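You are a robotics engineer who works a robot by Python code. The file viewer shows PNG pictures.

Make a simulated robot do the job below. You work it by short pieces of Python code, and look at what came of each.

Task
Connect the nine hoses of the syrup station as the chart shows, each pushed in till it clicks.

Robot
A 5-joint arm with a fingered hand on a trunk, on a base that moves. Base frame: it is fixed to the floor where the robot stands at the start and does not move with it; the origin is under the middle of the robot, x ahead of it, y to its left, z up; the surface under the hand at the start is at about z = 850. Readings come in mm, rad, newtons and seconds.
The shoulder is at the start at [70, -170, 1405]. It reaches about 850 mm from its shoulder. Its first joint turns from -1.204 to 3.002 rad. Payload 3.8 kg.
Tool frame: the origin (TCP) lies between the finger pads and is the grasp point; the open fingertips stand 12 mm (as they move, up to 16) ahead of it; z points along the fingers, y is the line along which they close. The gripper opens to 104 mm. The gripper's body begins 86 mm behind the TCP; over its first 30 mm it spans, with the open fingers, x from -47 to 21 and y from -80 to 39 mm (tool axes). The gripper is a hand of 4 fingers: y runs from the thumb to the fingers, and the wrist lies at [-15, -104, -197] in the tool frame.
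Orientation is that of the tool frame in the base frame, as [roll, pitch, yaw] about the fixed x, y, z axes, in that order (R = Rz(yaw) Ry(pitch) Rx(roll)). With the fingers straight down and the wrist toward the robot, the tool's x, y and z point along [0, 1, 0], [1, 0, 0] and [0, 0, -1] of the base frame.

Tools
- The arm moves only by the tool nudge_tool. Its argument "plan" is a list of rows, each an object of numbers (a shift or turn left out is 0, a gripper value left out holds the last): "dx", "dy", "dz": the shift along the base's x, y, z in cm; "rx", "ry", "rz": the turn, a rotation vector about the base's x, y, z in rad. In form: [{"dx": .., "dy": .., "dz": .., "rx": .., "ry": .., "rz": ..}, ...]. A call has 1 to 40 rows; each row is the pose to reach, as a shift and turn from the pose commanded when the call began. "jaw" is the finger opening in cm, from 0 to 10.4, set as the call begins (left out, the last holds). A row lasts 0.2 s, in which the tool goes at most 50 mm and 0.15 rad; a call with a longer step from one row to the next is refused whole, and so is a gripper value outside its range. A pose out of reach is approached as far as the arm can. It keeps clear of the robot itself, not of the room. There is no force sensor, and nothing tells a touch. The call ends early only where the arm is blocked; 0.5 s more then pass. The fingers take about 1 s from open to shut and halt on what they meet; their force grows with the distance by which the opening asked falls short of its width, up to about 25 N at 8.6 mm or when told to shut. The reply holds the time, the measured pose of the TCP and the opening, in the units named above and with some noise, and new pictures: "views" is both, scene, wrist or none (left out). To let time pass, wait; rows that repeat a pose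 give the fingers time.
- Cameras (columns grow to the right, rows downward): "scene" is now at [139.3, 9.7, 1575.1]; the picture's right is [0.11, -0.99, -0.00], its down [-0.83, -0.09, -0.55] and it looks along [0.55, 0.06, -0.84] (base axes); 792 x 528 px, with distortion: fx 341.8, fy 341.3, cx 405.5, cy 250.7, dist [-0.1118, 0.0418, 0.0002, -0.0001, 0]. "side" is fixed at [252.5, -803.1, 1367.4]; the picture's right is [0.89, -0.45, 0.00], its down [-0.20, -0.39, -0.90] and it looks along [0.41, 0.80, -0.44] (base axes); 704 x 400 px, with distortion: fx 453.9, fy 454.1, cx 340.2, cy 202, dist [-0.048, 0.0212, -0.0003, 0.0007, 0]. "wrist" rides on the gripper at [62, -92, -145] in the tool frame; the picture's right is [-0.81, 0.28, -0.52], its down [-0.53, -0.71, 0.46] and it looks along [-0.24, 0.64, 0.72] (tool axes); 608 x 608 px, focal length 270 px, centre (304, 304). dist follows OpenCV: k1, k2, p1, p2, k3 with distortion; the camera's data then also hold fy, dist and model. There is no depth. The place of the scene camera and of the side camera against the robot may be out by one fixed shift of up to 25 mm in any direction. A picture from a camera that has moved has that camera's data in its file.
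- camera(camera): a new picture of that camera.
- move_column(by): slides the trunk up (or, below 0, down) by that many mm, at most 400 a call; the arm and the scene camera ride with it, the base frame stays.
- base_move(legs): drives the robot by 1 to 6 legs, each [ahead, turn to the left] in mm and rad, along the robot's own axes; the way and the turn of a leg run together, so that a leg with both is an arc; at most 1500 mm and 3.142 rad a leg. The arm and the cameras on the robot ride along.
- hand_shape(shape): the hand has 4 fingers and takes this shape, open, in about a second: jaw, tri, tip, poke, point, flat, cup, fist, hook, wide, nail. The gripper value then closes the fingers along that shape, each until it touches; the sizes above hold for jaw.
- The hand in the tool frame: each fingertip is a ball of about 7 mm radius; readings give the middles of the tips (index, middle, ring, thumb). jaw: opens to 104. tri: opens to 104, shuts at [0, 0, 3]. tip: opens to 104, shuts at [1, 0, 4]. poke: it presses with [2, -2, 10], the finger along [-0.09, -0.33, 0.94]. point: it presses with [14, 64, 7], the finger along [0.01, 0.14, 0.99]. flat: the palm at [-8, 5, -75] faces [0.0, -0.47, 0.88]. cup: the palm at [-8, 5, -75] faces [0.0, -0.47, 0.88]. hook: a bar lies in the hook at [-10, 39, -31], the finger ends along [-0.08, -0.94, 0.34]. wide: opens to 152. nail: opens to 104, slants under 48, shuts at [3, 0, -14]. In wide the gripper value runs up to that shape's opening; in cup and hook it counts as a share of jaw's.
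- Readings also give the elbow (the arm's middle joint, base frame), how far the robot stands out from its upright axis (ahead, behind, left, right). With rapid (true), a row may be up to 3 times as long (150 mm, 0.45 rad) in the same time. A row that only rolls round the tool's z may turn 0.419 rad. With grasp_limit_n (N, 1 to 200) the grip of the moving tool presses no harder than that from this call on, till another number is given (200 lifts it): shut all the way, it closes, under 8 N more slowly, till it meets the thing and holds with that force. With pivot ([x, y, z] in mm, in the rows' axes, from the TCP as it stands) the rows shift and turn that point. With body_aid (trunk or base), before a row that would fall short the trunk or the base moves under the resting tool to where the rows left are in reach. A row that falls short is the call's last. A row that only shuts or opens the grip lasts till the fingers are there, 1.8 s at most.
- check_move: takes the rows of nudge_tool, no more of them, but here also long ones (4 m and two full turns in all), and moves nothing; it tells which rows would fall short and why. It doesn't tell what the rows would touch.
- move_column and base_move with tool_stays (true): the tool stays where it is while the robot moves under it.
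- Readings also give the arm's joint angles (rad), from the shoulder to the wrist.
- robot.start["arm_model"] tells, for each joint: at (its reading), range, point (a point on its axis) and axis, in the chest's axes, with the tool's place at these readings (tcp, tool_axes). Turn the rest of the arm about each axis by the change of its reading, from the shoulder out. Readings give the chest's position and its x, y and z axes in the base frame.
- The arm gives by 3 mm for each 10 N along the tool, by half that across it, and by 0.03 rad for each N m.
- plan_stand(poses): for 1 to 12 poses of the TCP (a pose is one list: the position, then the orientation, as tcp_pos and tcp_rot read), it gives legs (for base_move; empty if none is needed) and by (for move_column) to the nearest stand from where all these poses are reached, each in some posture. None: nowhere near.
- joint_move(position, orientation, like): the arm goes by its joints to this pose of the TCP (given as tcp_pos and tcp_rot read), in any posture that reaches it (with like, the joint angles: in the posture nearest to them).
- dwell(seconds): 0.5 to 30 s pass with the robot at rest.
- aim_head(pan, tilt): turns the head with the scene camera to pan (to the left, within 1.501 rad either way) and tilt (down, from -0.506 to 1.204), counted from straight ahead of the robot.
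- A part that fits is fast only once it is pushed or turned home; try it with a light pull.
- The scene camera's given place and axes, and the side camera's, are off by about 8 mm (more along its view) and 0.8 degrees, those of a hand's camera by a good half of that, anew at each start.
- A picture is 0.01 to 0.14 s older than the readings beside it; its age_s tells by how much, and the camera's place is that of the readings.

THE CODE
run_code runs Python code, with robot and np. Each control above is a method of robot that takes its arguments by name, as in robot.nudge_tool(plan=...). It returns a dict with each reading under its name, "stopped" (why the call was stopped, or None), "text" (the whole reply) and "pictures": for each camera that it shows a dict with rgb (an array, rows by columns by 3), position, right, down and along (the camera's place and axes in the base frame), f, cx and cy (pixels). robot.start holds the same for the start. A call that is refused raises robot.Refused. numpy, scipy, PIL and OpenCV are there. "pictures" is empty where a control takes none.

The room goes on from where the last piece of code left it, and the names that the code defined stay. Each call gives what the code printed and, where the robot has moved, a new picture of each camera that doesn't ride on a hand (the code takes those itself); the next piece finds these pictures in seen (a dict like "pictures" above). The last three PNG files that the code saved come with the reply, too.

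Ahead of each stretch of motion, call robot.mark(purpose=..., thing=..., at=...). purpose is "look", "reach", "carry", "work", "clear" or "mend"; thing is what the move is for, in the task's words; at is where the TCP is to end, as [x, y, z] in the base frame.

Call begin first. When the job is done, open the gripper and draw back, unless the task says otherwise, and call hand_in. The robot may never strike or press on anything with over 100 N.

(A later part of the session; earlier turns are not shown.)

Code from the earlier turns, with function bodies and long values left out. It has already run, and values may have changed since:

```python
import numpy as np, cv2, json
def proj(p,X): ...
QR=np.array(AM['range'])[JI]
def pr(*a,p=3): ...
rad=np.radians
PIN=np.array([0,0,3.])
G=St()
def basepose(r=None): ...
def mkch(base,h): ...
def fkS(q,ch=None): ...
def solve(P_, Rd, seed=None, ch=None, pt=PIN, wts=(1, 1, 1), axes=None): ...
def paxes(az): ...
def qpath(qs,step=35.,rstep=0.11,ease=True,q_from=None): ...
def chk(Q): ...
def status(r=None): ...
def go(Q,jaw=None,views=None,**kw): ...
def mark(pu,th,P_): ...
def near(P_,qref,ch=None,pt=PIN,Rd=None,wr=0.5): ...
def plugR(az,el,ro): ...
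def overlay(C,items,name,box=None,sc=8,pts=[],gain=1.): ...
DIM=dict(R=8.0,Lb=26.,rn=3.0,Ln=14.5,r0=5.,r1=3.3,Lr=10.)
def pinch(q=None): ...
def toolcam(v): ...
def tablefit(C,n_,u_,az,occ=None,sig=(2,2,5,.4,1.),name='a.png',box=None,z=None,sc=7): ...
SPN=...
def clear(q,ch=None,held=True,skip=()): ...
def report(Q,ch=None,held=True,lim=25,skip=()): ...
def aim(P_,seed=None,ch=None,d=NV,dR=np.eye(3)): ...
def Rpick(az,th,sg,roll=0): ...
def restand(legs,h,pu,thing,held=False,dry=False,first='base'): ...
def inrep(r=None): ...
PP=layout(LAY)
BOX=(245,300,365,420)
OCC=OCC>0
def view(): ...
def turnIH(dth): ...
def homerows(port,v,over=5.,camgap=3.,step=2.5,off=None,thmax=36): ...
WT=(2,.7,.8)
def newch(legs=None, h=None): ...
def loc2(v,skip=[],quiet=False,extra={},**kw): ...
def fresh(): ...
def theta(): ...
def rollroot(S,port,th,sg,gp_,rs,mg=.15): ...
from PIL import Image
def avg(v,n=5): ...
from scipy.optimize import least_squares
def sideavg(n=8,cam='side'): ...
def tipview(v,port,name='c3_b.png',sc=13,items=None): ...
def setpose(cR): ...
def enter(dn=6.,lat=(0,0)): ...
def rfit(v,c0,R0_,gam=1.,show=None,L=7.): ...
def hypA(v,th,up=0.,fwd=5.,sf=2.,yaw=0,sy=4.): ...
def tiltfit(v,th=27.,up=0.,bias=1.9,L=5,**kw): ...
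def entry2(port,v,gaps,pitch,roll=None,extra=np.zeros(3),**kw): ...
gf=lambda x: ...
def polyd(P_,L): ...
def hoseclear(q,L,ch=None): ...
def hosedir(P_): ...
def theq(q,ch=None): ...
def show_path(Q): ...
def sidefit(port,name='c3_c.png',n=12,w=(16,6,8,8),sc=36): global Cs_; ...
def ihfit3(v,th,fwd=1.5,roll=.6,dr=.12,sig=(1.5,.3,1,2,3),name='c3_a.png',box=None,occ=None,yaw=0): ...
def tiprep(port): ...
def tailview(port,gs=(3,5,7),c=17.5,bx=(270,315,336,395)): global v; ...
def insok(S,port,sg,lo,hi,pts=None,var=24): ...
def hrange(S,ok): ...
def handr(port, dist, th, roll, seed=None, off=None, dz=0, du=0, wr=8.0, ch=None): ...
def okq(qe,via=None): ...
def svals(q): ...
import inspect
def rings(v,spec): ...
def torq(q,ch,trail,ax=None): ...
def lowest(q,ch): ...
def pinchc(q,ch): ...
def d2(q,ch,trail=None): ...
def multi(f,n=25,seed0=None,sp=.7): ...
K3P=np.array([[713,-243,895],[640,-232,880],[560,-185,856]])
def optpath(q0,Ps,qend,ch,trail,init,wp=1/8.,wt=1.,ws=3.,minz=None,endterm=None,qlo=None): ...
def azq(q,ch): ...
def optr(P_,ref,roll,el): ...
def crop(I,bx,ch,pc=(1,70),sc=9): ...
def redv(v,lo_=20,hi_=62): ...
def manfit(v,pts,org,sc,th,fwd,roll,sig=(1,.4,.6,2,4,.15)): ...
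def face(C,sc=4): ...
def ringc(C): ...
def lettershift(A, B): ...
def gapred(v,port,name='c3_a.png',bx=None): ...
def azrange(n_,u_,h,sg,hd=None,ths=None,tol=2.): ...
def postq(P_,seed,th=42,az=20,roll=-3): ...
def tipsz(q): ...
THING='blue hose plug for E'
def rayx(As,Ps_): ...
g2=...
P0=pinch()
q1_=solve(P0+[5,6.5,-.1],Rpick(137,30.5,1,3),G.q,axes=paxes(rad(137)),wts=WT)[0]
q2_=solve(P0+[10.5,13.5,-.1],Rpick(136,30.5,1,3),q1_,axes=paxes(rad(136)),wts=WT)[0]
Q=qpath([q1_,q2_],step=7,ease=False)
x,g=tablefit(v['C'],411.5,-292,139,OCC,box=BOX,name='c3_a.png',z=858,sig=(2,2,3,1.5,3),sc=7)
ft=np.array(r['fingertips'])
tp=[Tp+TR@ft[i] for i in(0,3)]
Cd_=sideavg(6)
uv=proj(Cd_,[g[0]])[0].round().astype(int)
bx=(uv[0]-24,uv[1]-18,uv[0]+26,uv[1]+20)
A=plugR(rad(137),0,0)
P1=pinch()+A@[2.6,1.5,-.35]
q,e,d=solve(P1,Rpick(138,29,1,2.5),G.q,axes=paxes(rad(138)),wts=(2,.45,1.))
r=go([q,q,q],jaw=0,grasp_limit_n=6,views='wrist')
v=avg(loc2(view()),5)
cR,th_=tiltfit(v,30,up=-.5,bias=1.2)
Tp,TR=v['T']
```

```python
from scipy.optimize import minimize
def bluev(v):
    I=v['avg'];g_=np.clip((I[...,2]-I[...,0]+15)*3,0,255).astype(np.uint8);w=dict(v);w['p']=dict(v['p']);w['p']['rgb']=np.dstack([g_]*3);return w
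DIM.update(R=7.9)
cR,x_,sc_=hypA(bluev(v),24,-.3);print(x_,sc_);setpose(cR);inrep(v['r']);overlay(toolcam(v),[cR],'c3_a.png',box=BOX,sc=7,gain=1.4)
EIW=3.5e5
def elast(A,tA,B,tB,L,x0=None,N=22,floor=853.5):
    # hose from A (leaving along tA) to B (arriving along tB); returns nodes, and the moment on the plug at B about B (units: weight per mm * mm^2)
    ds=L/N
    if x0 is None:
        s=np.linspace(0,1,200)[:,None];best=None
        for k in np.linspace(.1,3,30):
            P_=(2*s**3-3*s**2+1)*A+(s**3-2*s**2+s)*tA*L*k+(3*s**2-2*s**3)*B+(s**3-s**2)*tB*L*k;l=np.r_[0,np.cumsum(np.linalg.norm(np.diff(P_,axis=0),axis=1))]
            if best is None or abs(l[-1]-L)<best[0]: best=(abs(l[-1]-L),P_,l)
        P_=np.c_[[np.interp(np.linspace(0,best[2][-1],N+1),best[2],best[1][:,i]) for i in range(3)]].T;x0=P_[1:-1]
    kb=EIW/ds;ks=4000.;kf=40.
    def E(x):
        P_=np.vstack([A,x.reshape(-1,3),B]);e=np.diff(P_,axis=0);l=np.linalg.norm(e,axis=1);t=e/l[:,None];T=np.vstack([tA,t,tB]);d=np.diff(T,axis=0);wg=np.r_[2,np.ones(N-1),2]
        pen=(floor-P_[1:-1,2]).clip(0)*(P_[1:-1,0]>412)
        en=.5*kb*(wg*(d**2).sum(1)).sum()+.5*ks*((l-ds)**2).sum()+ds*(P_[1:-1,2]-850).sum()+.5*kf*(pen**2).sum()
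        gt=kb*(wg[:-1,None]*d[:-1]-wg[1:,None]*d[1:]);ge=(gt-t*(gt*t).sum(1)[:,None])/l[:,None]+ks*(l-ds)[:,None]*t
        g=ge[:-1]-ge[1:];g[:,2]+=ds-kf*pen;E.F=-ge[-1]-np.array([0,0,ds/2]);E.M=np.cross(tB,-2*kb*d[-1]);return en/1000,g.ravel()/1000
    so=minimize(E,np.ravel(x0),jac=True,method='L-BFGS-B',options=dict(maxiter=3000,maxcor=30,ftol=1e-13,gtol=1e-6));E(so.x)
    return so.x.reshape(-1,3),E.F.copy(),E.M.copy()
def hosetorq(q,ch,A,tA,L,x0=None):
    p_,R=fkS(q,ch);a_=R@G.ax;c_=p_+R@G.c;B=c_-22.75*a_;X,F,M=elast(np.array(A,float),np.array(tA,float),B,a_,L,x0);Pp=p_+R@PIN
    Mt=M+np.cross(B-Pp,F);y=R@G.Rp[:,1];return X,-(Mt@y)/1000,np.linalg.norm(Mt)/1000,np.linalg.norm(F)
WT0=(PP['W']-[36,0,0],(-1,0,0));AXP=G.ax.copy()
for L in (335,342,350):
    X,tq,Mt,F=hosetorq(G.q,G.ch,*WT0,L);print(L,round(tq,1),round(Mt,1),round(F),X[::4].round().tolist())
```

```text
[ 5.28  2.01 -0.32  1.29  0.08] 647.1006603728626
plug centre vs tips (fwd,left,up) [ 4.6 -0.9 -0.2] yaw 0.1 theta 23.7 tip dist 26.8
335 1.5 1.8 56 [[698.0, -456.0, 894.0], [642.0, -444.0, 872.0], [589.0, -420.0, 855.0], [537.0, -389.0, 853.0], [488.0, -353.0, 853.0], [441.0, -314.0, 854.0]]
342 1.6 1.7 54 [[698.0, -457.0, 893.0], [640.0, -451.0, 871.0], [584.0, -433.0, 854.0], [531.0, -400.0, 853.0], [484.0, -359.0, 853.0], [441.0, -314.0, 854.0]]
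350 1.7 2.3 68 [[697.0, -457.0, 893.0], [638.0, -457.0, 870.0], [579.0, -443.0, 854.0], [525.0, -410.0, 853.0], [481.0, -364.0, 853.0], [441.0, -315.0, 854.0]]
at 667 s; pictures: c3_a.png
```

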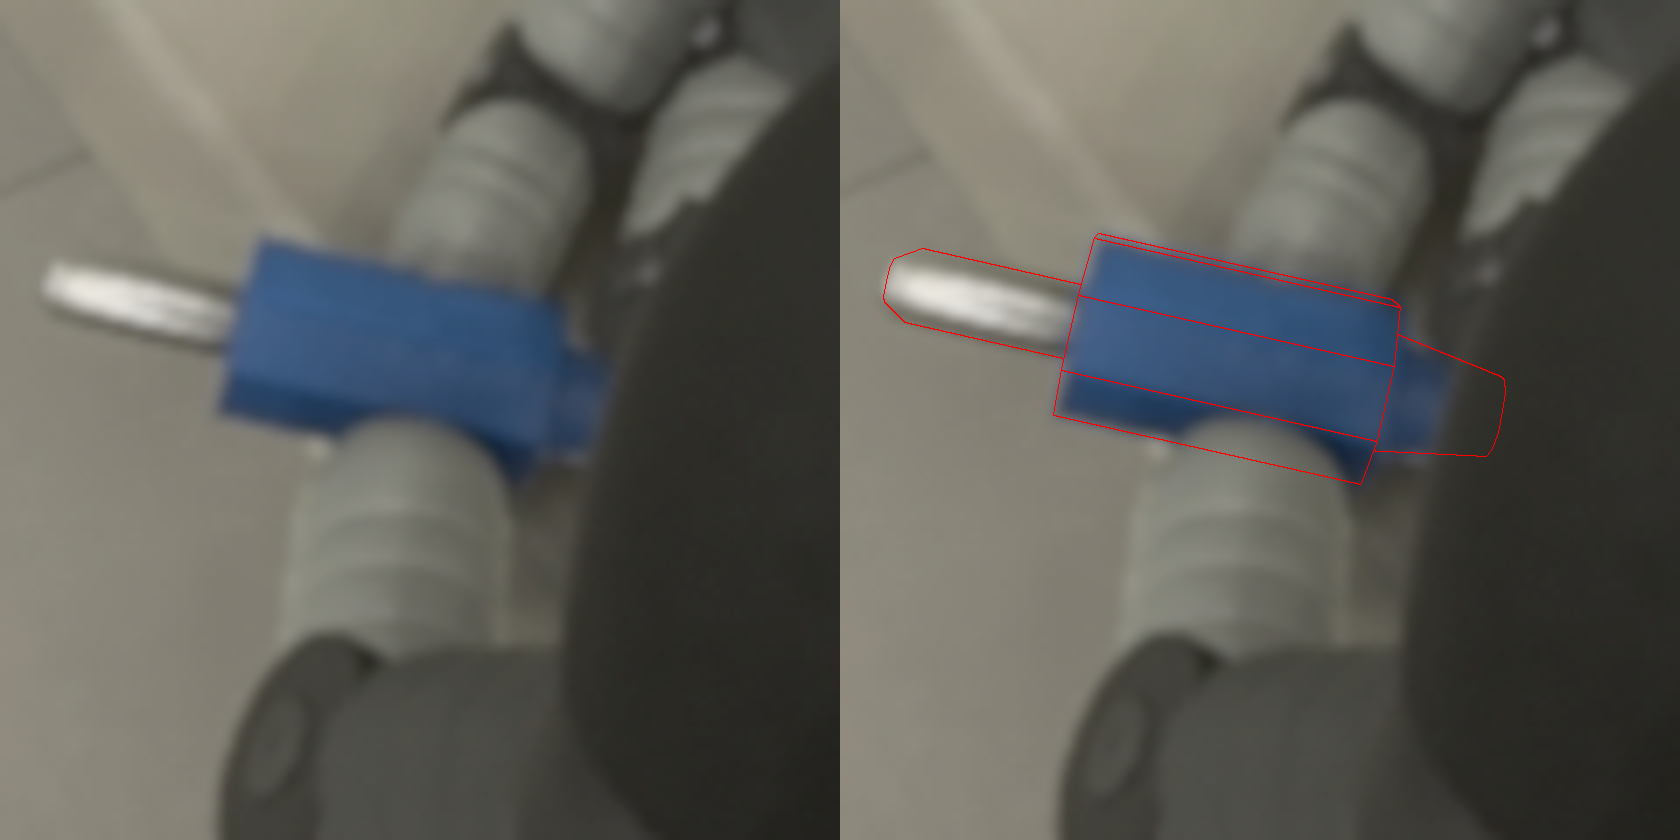

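```python
HDE=48.;chE=mkch([24.6,-389.3,rad(HDE)],1335);LB=342
S1=np.array([[24.6,-389.3,rad(HDE),1335]],float);ra,qa=rollroot(S1,'E',23,1,14,np.arange(0,75,5.));OFFp=np.array([-3.,-1.,2.5])
qE,ro,e=aim(PP['E']-[14,0,0]-OFFp,qa[0],chE,d=np.array([np.cos(.06),0,np.sin(.06)]));print(d2(qE,chE),e)
for k,d in clear(qE,chE).items():
    if d.min()<25: print(k,SPN[d.argmin()],round(d.min()))
q1=near(pinch()+[2,2,11],G.q,wr=1)
def el_az(P_,az,el,roll,ref,ch,wq=3):
    def f(q):
        p_,R=fkS(q,ch);a_=R@G.ax;return np.r_[(p_+R@PIN-P_)/5,(q-ref)*wq,(np.degrees(np.arcsin(-R[2,1]))-roll)/8,(np.degrees(np.arcsin(a_[2]))-el)/4,((np.degrees(np.arctan2(a_[1],a_[0]))-az+180)%360-180)/8,max(0,36-svals(q))/3]
    return least_squares(f,ref,bounds=(QR[:,0]+.15,QR[:,1]-.13)).x
qA=el_az(np.array([490,-235,878.]),108,12,3,q1,G.ch)
print(d2(qA,G.ch));print(d2(qA,chE))
K=[el_az(np.array(P_,float),az,el,ro_,qA+(qE-qA)*t,chE) for P_,az,el,ro_,t in (((570,-295,892),70,17,10,.3),((630,-285,900),40,15,20,.6),((672,-287,899),15,8,26,.85))]
QA=qpath([q1,qA],step=26,rstep=.09);QE=qpath(K+[qE],step=28,rstep=.1,q_from=qA)
X=None
for q,ch in [(q,G.ch) for q in QA[::2]]+[(qA,mkch([24.6,-389.3,rad(a_)],1335)) for a_ in (56,52)]+[(q,chE) for q in QE[::2]]+[(qE,chE)]:
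    X,tq,Mt,F=hosetorq(q,ch,*WT0,LB,X);print(d2(q,ch),'| swivel %.1f M %.1f F %d'%(tq,Mt,F),'apex',X[X[:,0].argmin()].round(),'K3',hoseclear(q,K3P,ch)[0])
print(chk(np.vstack([QA,QE])),len(QA),len(QE));report(QE,chE)
```

```text
q [ 0.38  0.43  1.33 -1.66  2.58] pinch [ 705. -290.  890.] az 0 el 3 roll 26 low 874 sv 118 7.442855667804073e-06
table rpip 24
block ntip 10
D tip2 8
q [-0.64  0.79  2.02 -0.58  1.76] pinch [ 490. -235.  878.] az 111 el 11 roll 1 low 868 sv 90
q [-0.64  0.79  2.02 -0.58  1.76] pinch [ 512. -340.  878.] az 98 el 11 roll 1 low 868 sv 90
q [-0.86  0.86  2.09 -0.41  1.4 ] pinch [ 420. -288.  862.] az 136 el 0 roll -1 low 854 sv 88 | swivel 3.7 M 3.8 F 82 apex [ 442. -313.  861.] K3 123
q [-0.84  0.88  2.1  -0.48  1.54] pinch [ 433. -283.  867.] az 129 el 2 roll 0 low 859 sv 84 | swivel 3.9 M 4.0 F 88 apex [ 452. -310.  864.] K3 112
q [-0.75  0.85  2.07 -0.54  1.67] pinch [ 460. -261.  873.] az 120 el 6 roll 1 low 865 sv 84 | swivel 3.8 M 3.9 F 88 apex [ 475. -290.  868.] K3 86
q [-0.66  0.8   2.03 -0.58  1.75] pinch [ 485. -239.  877.] az 112 el 11 roll 1 low 868 sv 88 | swivel 3.4 M 3.5 F 82 apex [ 495. -270.  870.] K3 61
q [-0.64  0.79  2.02 -0.58  1.76] pinch [ 501. -273.  878.] az 106 el 11 roll 1 low 868 sv 90 | swivel 3.6 M 4.4 F 95 apex [ 507. -304.  870.] K3 81
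q [-0.64  0.79  2.02 -0.58  1.76] pinch [ 508. -306.  878.] az 102 el 11 roll 1 low 868 sv 90 | swivel 3.7 M 5.0 F 102 apex [ 512. -338.  870.] K3 106
q [-0.62  0.77  2.02 -0.61  1.77] pinch [ 516. -337.  879.] az 96 el 12 roll 1 low 868 sv 90 | swivel 3.7 M 5.2 F 106 apex [ 514. -429.  856.] K3 130
q [-0.52  0.69  2.01 -0.74  1.82] pinch [ 535. -320.  882.] az 87 el 14 roll 4 low 869 sv 93 | swivel 3.7 M 4.9 F 103 apex [ 519. -426.  854.] K3 111
q [-0.4   0.61  1.99 -0.89  1.89] pinch [ 557. -303.  887.] az 76 el 16 roll 7 low 871 sv 98 | swivel 3.9 M 4.6 F 101 apex [ 526. -419.  853.] K3 90
q [-0.28  0.56  1.97 -1.05  1.98] pinch [ 582. -290.  895.] az 65 el 17 roll 11 low 876 sv 104 | swivel 4.4 M 4.7 F 102 apex [ 534. -398.  855.] K3 69
q [-0.18  0.53  1.92 -1.19  2.08] pinch [ 605. -287.  898.] az 53 el 17 roll 15 low 877 sv 112 | swivel 4.6 M 4.7 F 103 apex [ 541. -401.  853.] K3 58
q [-0.08  0.5   1.85 -1.32  2.18] pinch [ 626. -286.  899.] az 42 el 15 roll 19 low 877 sv 120 | swivel 4.8 M 4.8 F 103 apex [ 547. -388.  854.] K3 45
q [ 0.03  0.48  1.77 -1.45  2.28] pinch [ 644. -285.  900.] az 31 el 13 roll 22 low 879 sv 128 | swivel 4.9 M 5.0 F 104 apex [ 554. -391.  853.] K3 35
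q [ 0.13  0.46  1.68 -1.56  2.38] pinch [ 660. -287.  899.] az 21 el 9 roll 24 low 879 sv 135 | swivel 4.9 M 5.4 F 104 apex [ 559. -381.  853.] K3 29
q [ 0.25  0.44  1.54 -1.63  2.48] pinch [ 682. -286.  899.] az 10 el 7 roll 25 low 880 sv 133 | swivel 5.0 M 5.9 F 105 apex [ 571. -365.  853.] K3 21
q [ 0.36  0.43  1.37 -1.66  2.57] pinch [ 701. -288.  893.] az 1 el 4 roll 26 low 876 sv 121 | swivel 4.7 M 6.1 F 104 apex [ 580. -370.  852.] K3 12
q [ 0.38  0.43  1.33 -1.66  2.58] pinch [ 705. -290.  890.] az 0 el 3 roll 26 low 874 sv 118 | swivel 4.7 M 6.0 F 103 apex [ 581. -369.  852.] K3 10
every row is in reach 8 20
clear D/tip2:8@19 block/ntip:10@19 table/rpip:18@0 table/itip:21@0 table/rdip:21@0 table/ttip:21@0 D/ttip:21@17 table/plug:22@0 table/tip2:23@0 table/idip:25@19 | margin 0.34
at 667 s; pictures: scene, side
```

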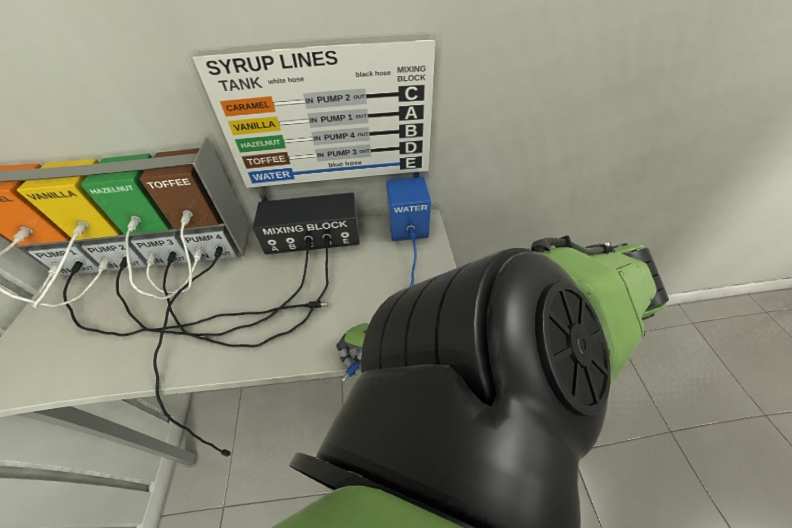

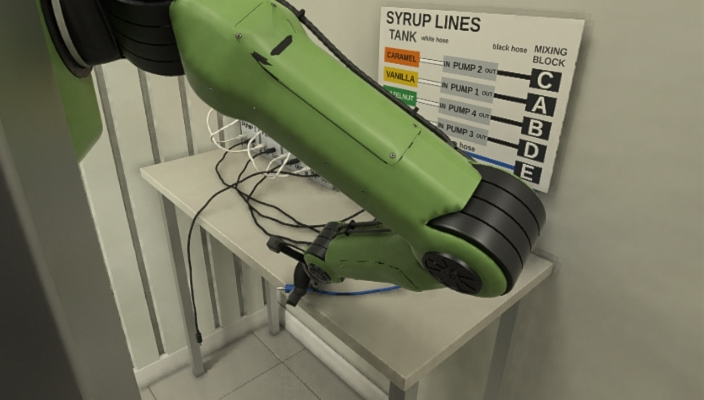

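```python
mark('carry',THING,fkS(QA[-1])[0]);r=go(QA,grasp_limit_n=13)
restand([[0,rad(HDE)-basepose()[0][2]]],None,'carry',THING,held=True);newch(legs=True);G.ch=mkch([24.6,-389.3,basepose()[0][2]],1335.);chE=G.ch
v=avg(fresh(),3);status()
cR,th_=tiltfit(v,23,up=-.3,bias=1.2);cR,x_,sc_=hypA(bluev(v),24,-.3);print(x_);setpose(cR);inrep(v['r']);overlay(toolcam(v),[cR],'c3_a.png',box=BOX,sc=7,gain=1.4)
```

```text
t 669.7 stop None pinch [ 486.7 -235.1  880.2] err [-3.3 -0.   2.4] [0.31 0.53 0.06] gap 10.2 dq [-0.004 -0.012 -0.004  0.013 -0.004] base [  24.6 -389.3] 60.59 1335.0
restand clear {'table': (18, 'rpip')} end [  24.6 -389.3] 48.0
t 671.0 stop None pinch [ 508.3 -340.   880.1] err [  19.6 -104.9    2.3] [  0.3    0.63 -12.44] gap 10.2 dq [-0.006 -0.009 -0.005  0.015 -0.   ] base [  24.6 -389.3] 60.59 1335.0
stand [  25.1 -387.9] 48.02 1335.0 raw [  25.1 -387.9 1340. ]
marks A B E m0 m1 m2 m3 lC lD lE maxres 0.44 d [ 0.8  0.9 -0.2 -0.  -0.5 -1. ] pinch [ 509.3 -339.   879.8] off [-3.   0.9  2. ]
t 671.0 stop None pinch [ 508.3 -340.   880.1] err [-4.1  0.   2.3] [0.36 0.59 0.13] gap 10.2 dq [-0.006 -0.009 -0.005  0.015 -0.   ] base [  24.6 -389.3] 48.02 1335.0
theta 23 fit [ 4.5  1.6 -0.3  0.3  0.1] 232 rfit [-0.1 -0.  -0.8 -1.1 -0.1  7.7  0.8] rms 0.03
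theta 25.9 fit [ 4.2  1.6 -0.3 -1.4  0.1] 228 rfit [ 0.2 -0.1 -1.   2.1 -0.1  7.8  0.9] rms 0.034
-> theta 24.8 [ 4.2  1.6 -0.3 -0.8  0.1]
[ 4.39  1.55 -0.29 -1.14  0.12]
plug centre vs tips (fwd,left,up) [ 4.2 -2.  -0.3] yaw -0.9 theta 23.8 tip dist 25.7
at 674 s; pictures: scene, side, c3_a.png
```

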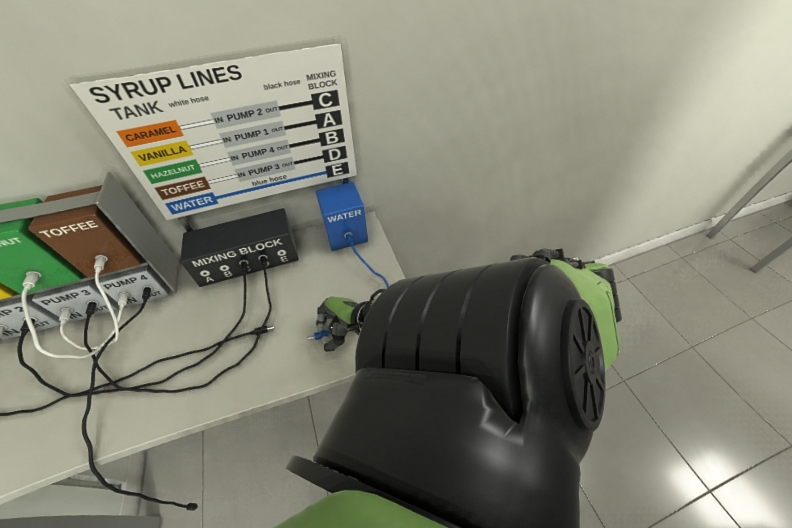

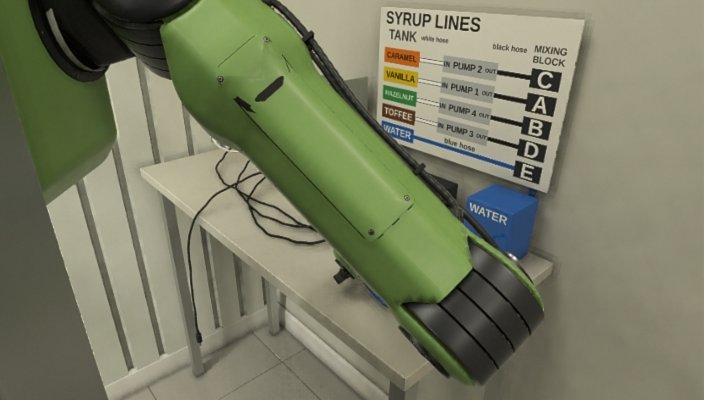

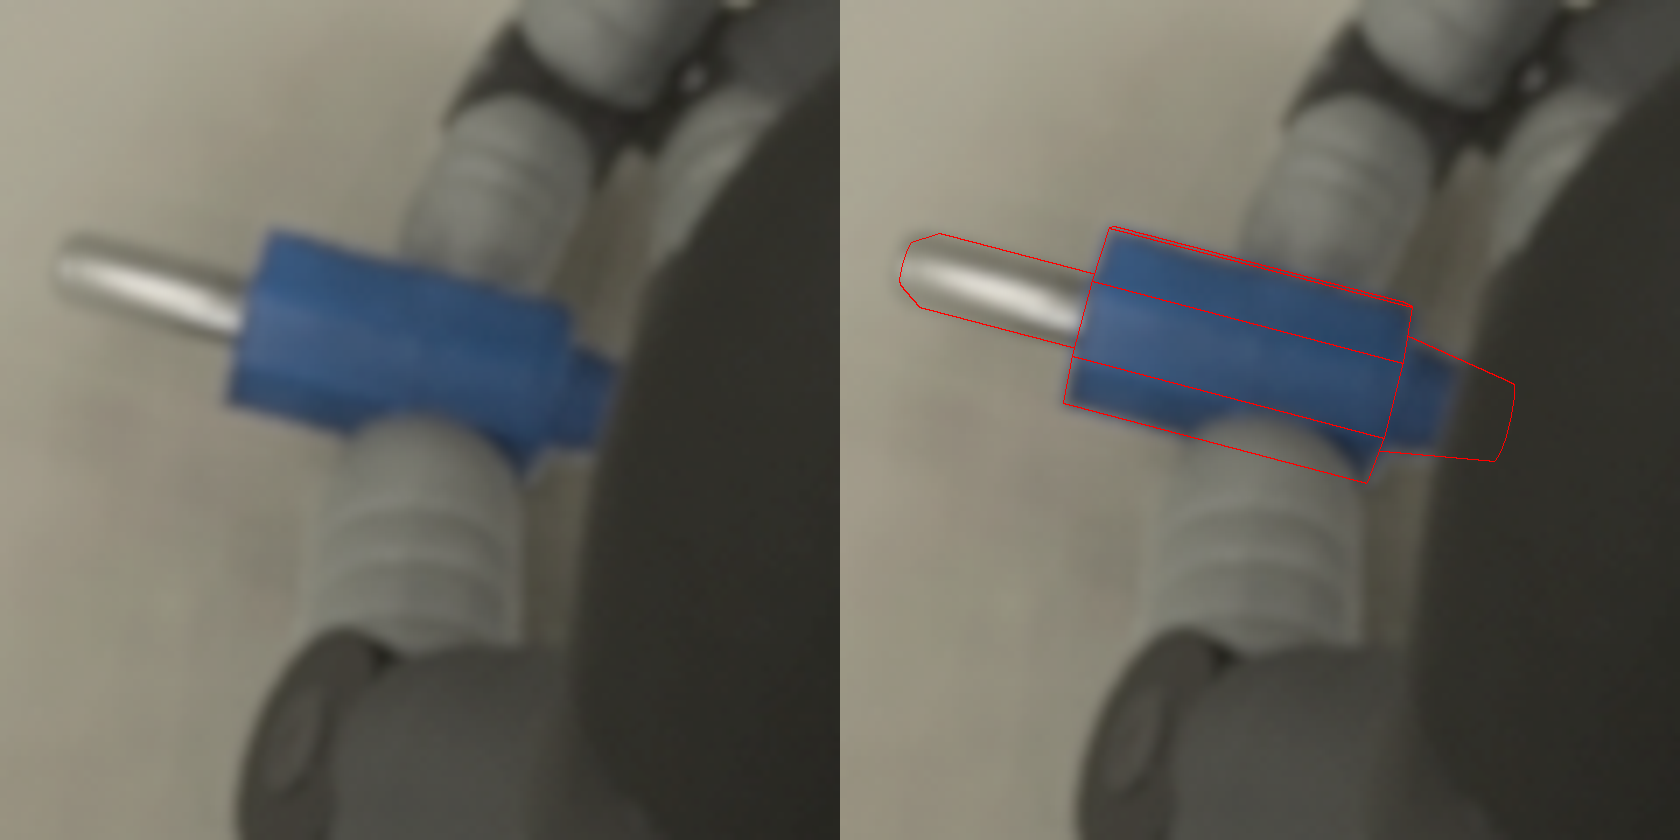

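```python
OFFp=np.array([-2.5,-.5,2.])
qE,ro,e=aim(PP['E']-[13,0,0]-OFFp,qE,d=np.array([np.cos(.045),0,np.sin(.045)]))
K=[el_az(np.array(P_,float),az,el,ro_,G.q+(qE-G.q)*t,chE) for P_,az,el,ro_,t in (((570,-300,890),70,14,10,.3),((630,-290,897),40,12,20,.6),((672,-290,896),15,7,26,.85))]
QE=qpath(K+[qE],step=28,rstep=.1);s=chk(QE);print(len(QE),s);report(QE)
if 'every' in s:
    mark('carry',THING,fkS(QE[-1])[0]);r=go(QE,views='wrist');v=avg(loc2(view()),6)
    cR,th_=tiltfit(v,24,up=-.3,bias=1.2);cR,x_,sc_=hypA(bluev(v),th_,-.3);print(x_);setpose(cR);inrep(v['r']);overlay(toolcam(v),[cR],'c3_a.png',box=BOX,sc=7,gain=1.4);tiprep('E')
    Image.fromarray(v['C']['rgb']).resize((1216,1216),Image.BICUBIC).save('c3_b.png')
```

```text
19 every row is in reach
clear D/tip2:9@17 block/ntip:9@18 table/rpip:18@0 table/itip:21@0 table/rdip:21@0 table/ttip:21@0 table/plug:21@0 table/tip2:23@0 D/ttip:23@17 table/idip:25@0 | margin 0.35
t 679.3 stop None pinch [ 702.9 -290.5  893. ] err [-3.3 -0.6  1.7] [ 0.42 -0.57 -0.15] gap 10.2 dq [-0.02  -0.001  0.018  0.009  0.014] base [  24.6 -389.3] 48.02 1335.0
marks E m2 m3 maxres 0.67 d [-0.1  0.2  0.5 -2.6 -2.8  3. ] pinch [ 702.4 -290.5  893.1] off [-3.9 -0.6  1.7]
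theta 24 fit [ 4.4  1.5 -0.3 -0.9  0.1] 219 rfit [ 0.7 -0.   1.2  4.5 -0.   7.7  0.7] rms 0.053
theta 20.0 fit [ 4.9  1.5 -0.3  2.1  0.1] 223 rfit [ 0.3 -0.2  0.9 -0.6 -0.1  7.6  0.7] rms 0.05
-> theta 22.3 [ 4.5  1.6 -0.3  0.3  0.1]
[ 5.    1.11 -0.3   0.24  0.09]
plug centre vs tips (fwd,left,up) [ 4.7 -1.4 -0.2] yaw -0.4 theta 22.0 tip dist 24.5
tip-port [-13.9  -0.2   1.2] yaw,el [0.4 5.4]
at 679 s; pictures: scene, side, c3_a.png, c3_b.png
```

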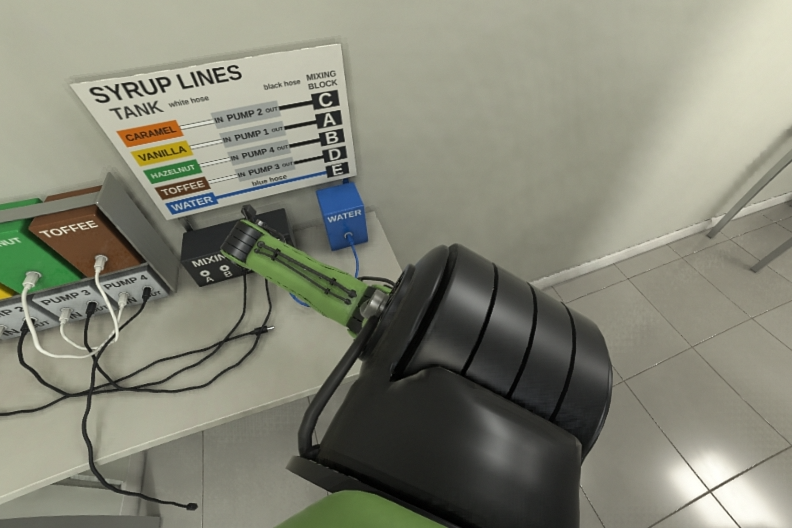

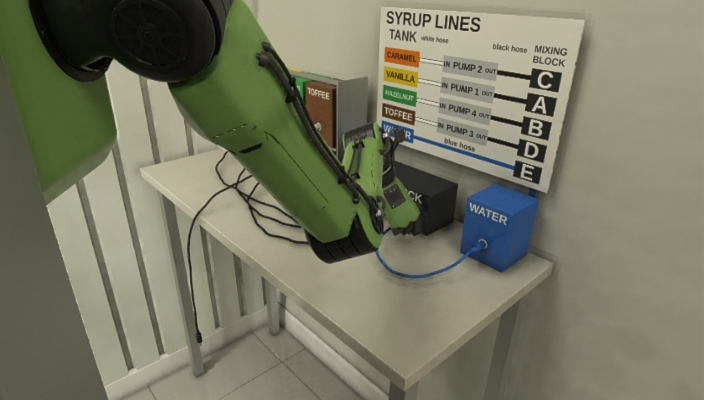

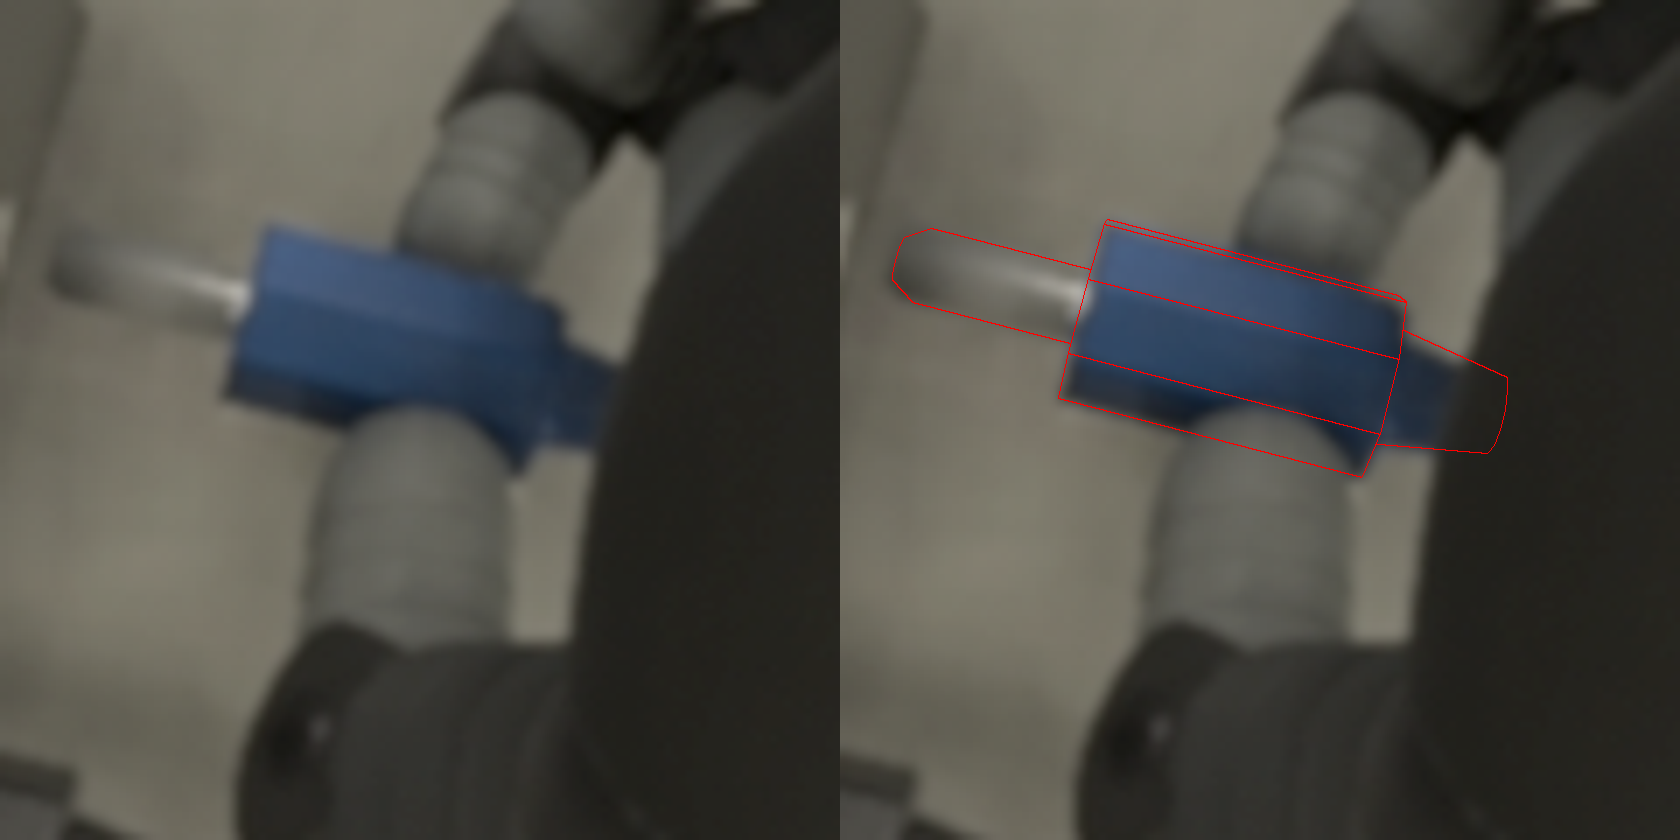

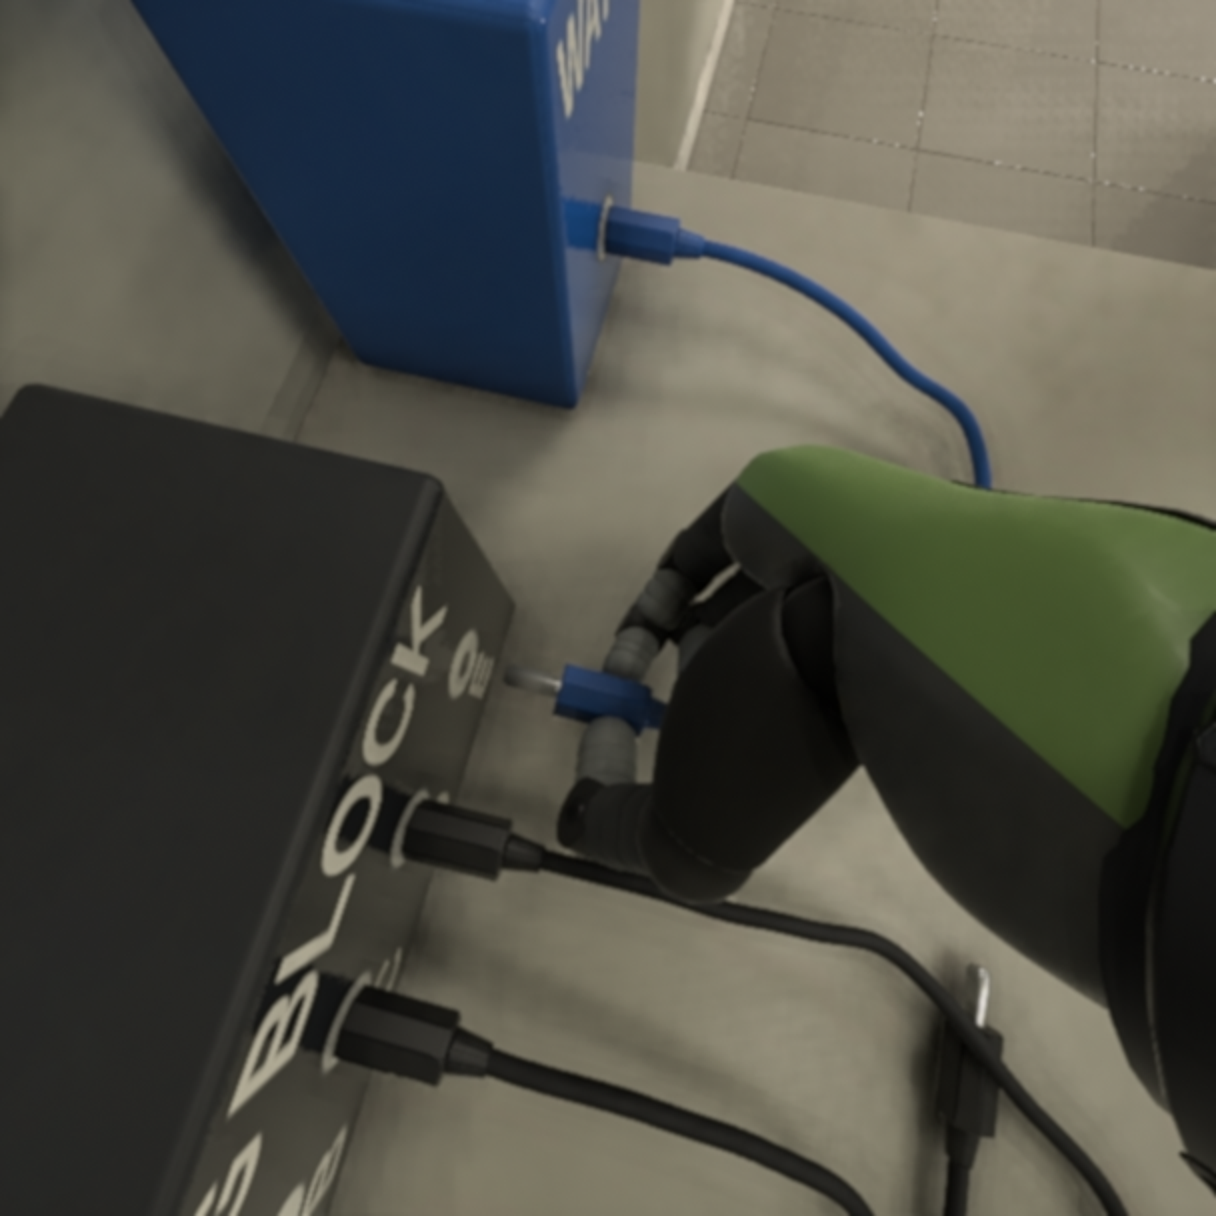

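```python
Q=entry2('E',v,[9,5.5,2.5],3.6,wr=0,yaw=.3);s=chk(Q);print(s);report(Q)
mark('work',THING,fkS(Q[-1])[0]);r=go(Q,views='wrist');v=avg(loc2(view()),8)
cR,th_=tiltfit(v,22.3,up=-.3,bias=1.2);cR,x_,sc_=hypA(bluev(v),th_,-.3);print(x_);setpose(cR);inrep(v['r']);tiprep('E');tipview(v,'E',name='c3_b.png')
```

```text
9 [ 0.4   0.44  1.3  -1.65  2.53] yaw,pitch [0.3 4.5] roll 25.1
5.5 [ 0.42  0.44  1.27 -1.66  2.52] yaw,pitch [0.3 3.6] roll 24.5
2.5 [ 0.43  0.44  1.25 -1.65  2.51] yaw,pitch [0.3 3.6] roll 24.5
every row is in reach
clear block/ntip:-3@2 D/tip2:5@2 block/plug:19@2 D/ttip:20@2 block/tip2:22@2 block/ttip:24@2 block/itip:25@2 | margin 0.35
t 680.5 stop None pinch [ 715.4 -290.4  893.2] err [-2.1 -0.8  2. ] [ 0.28 -0.61 -0.2 ] gap 10.2 dq [-0.019 -0.001  0.019  0.007  0.015] base [  24.6 -389.3] 48.02 1335.0
marks m2 m3 maxres 0.1 d [-0.3  0.7 -0.4 -0.3 -0.   0. ] pinch [ 713.9 -289.6  892.6] off [-3.7 -0.1  1.3]
theta 22.3 fit [ 4.7  1.6 -0.3 -0.2  0.1] 232 rfit [ 0.5  0.1  2.   3.2 -0.   7.6  0.7] rms 0.061
theta 19.9 fit [ 5.   1.6 -0.3  1.7  0.1] 237 rfit [ 0.3  0.   2.   0.4 -0.1  7.5  0.7] rms 0.06
-> theta 20.9 [ 4.8  1.6 -0.3  0.4  0.1]
[ 5.05  1.24 -0.3   0.44  0.1 ]
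plug centre vs tips (fwd,left,up) [ 4.8 -1.3 -0.2] yaw -0.2 theta 20.6 tip dist 24.5
tip-port [-2.3  0.3  0.4] yaw,el [-0.4  4.8]
at 680 s; pictures: scene, side, c3_b.png
```

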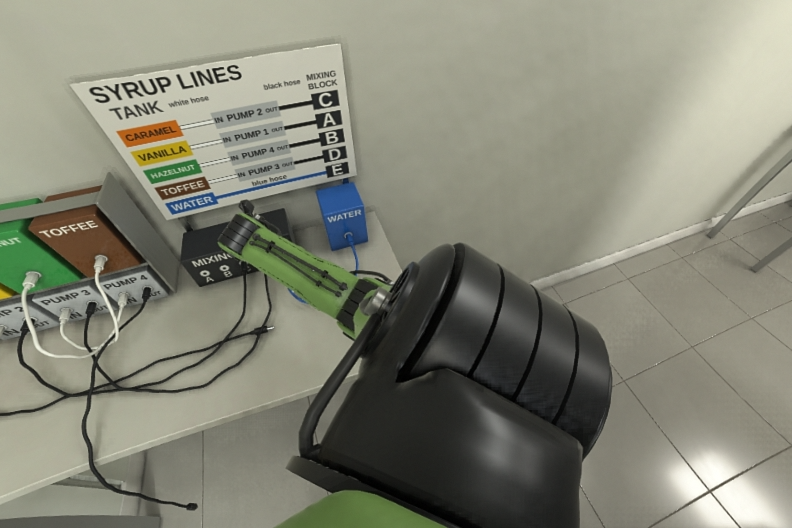

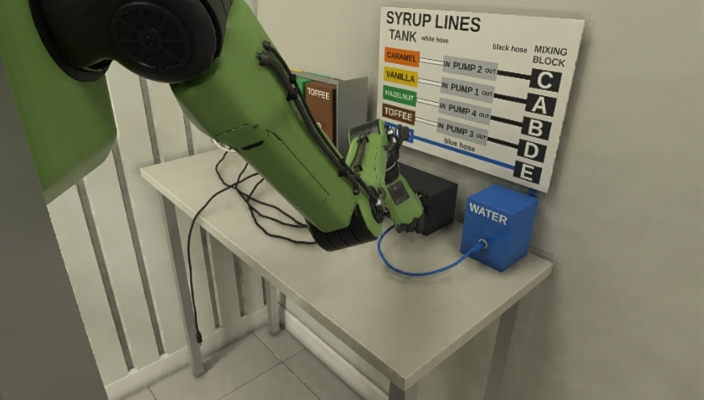

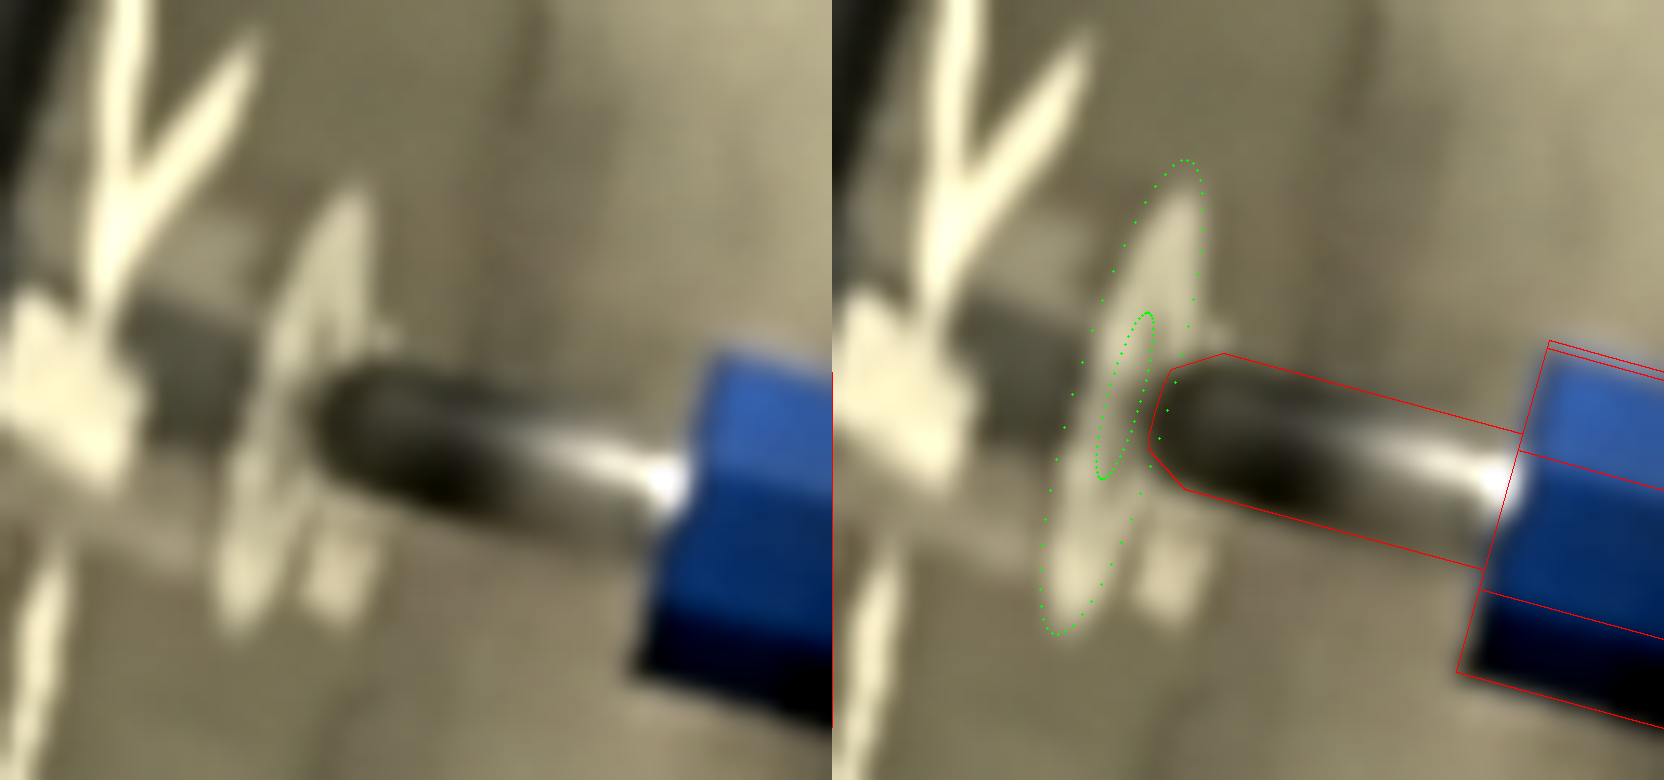

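```python
Q=enter(6.7,lat=(.1,-.25));print(chk(Q))
mark('work',THING,fkS(Q[-1])[0]);r=go(Q,views='wrist');v=avg(loc2(view()),6)
cR,x_,sc_=hypA(bluev(v),th_,-.3);print(x_);setpose(cR);inrep(v['r']);tiprep('E');tipview(v,'E',name='c3_b.png')
```

```text
every row is in reach
t 681.7 stop None pinch [ 720.  -290.2  893.5] err [-4.2 -0.7  2.6] [ 0.27 -0.63 -0.24] gap 10.3 dq [-0.022 -0.001  0.022  0.007  0.016] base [  24.6 -389.3] 48.02 1335.0
marks  maxres 0.0 d [0. 0. 0. 0. 0. 0.] pinch [ 719.8 -290.7  892.9] off [-4.6 -1.2  1.9]
[ 4.49  1.16 -0.27  0.32  0.11]
plug centre vs tips (fwd,left,up) [ 3.9 -0.7 -0.1] yaw -1.6 theta 20.6 tip dist 26.1
tip-port [ 3.  -1.   0.6] yaw,el [-0.6  4.8]
at 682 s; pictures: scene, side, c3_b.png
```

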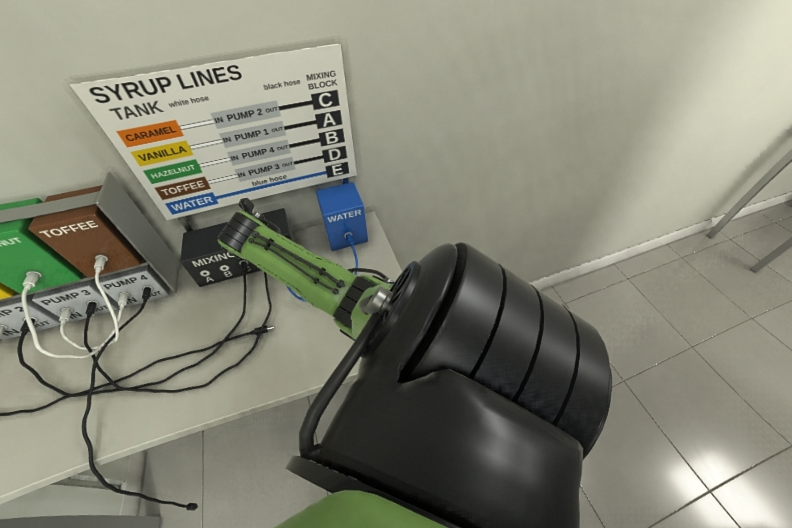

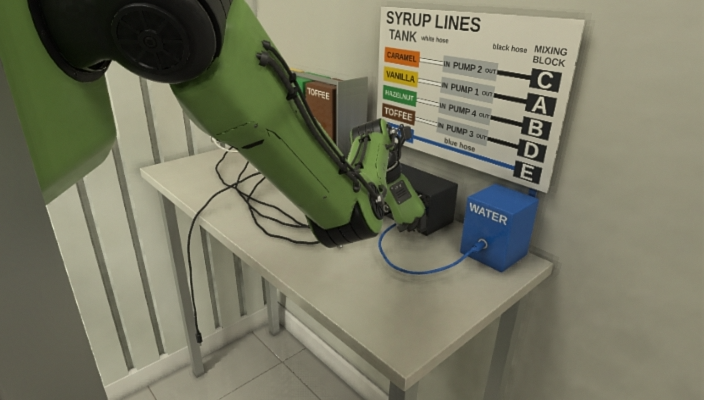

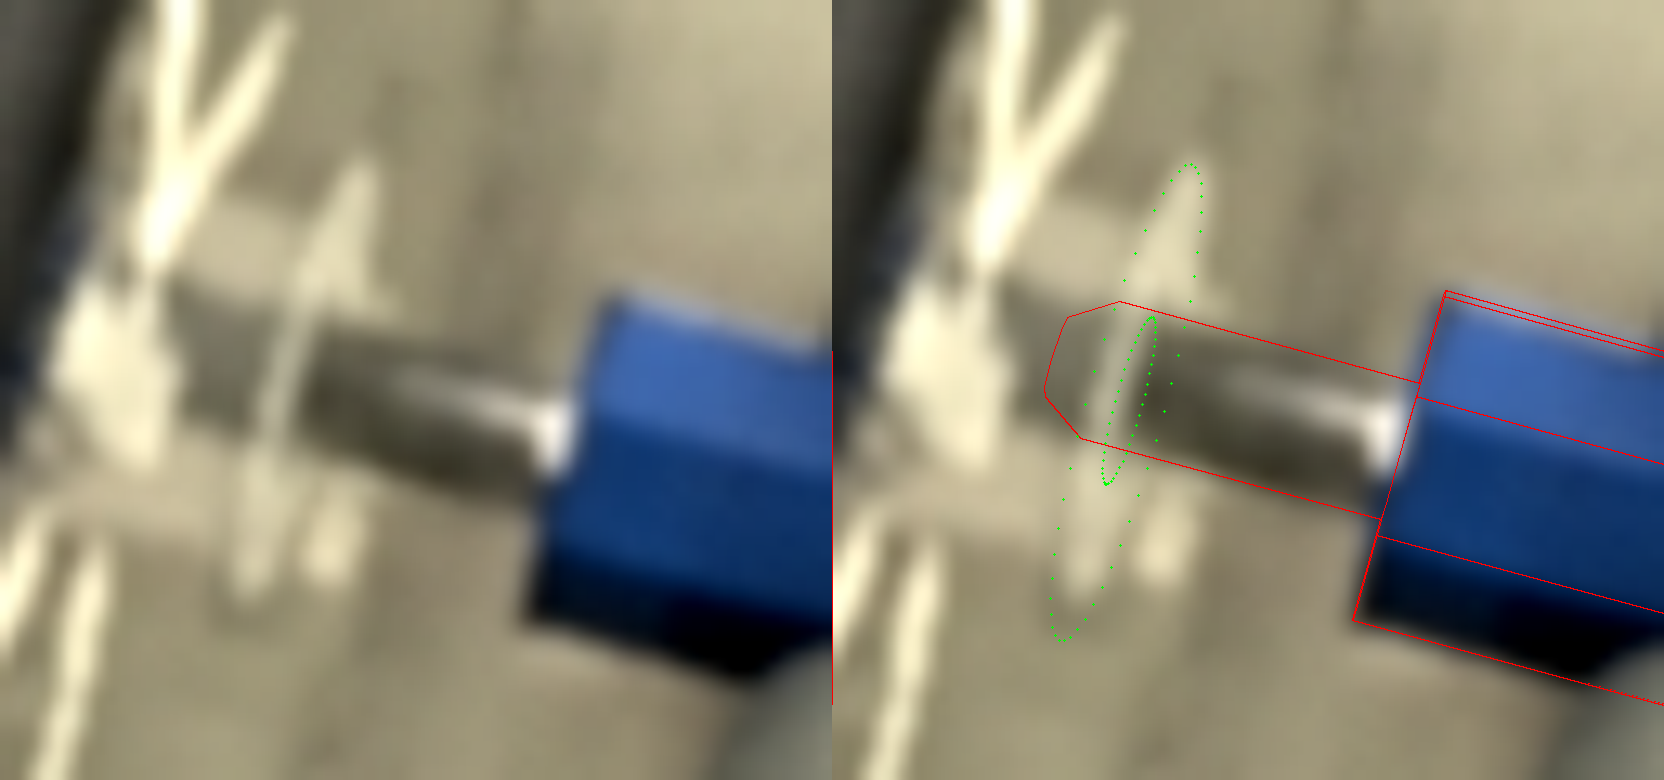

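```python
th0=theta(); sv=(G.c.copy(),G.Rp.copy())
turnIH(4.8);print(th0,theta())
Q=homerows('E',v,over=13,camgap=-99,off=[0,-.3,1.7]);s=chk(Q);print(len(Q),s);report(Q,held=False)
for q in Q: print(d2(q,G.ch))
```

```text
20.586555470494986 25.405278531969053
swivel 0 cam gap 95.23977826440591 travel [20.6 -0.4  2.3] axis from [ 1.8 -0.1] roll 25.228788392490536
9 every row is in reach
clear block/tip2:-7@8 block/ttip:-4@8 block/itip:-2@8 block/idip:1@8 D/tip2:5@1 block/imid:6@8 block/tmid:7@8 block/ipip:16@8 block/mdip:16@8 D/ttip:20@4 block/imcp:20@8 block/mpip:20@8 | margin 0.38
q [ 0.46  0.44  1.21 -1.63  2.51] pinch [ 727. -289.  891.] az 1 el 1 roll 24 low 876 sv 106
q [ 0.47  0.44  1.19 -1.63  2.51] pinch [ 729. -290.  892.] az 1 el 1 roll 24 low 877 sv 105
q [ 0.47  0.44  1.18 -1.62  2.51] pinch [ 731. -290.  892.] az 1 el 1 roll 24 low 877 sv 104
q [ 0.48  0.44  1.17 -1.62  2.51] pinch [ 734. -290.  893.] az 0 el 1 roll 24 low 877 sv 103
q [ 0.49  0.45  1.16 -1.61  2.52] pinch [ 736. -290.  893.] az 0 el 1 roll 25 low 878 sv 102
q [ 0.5   0.45  1.14 -1.61  2.52] pinch [ 738. -290.  893.] az 0 el 1 roll 25 low 878 sv 101
q [ 0.51  0.45  1.13 -1.6   2.51] pinch [ 740. -290.  893.] az 0 el 1 roll 25 low 878 sv 100
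q [ 0.51  0.45  1.12 -1.6   2.51] pinch [ 743. -290.  893.] az 0 el 1 roll 25 low 878 sv 98
q [ 0.52  0.45  1.1  -1.59  2.51] pinch [ 745. -290.  893.] az 0 el 1 roll 25 low 878 sv 97
at 682 s; pictures: scene, side
```

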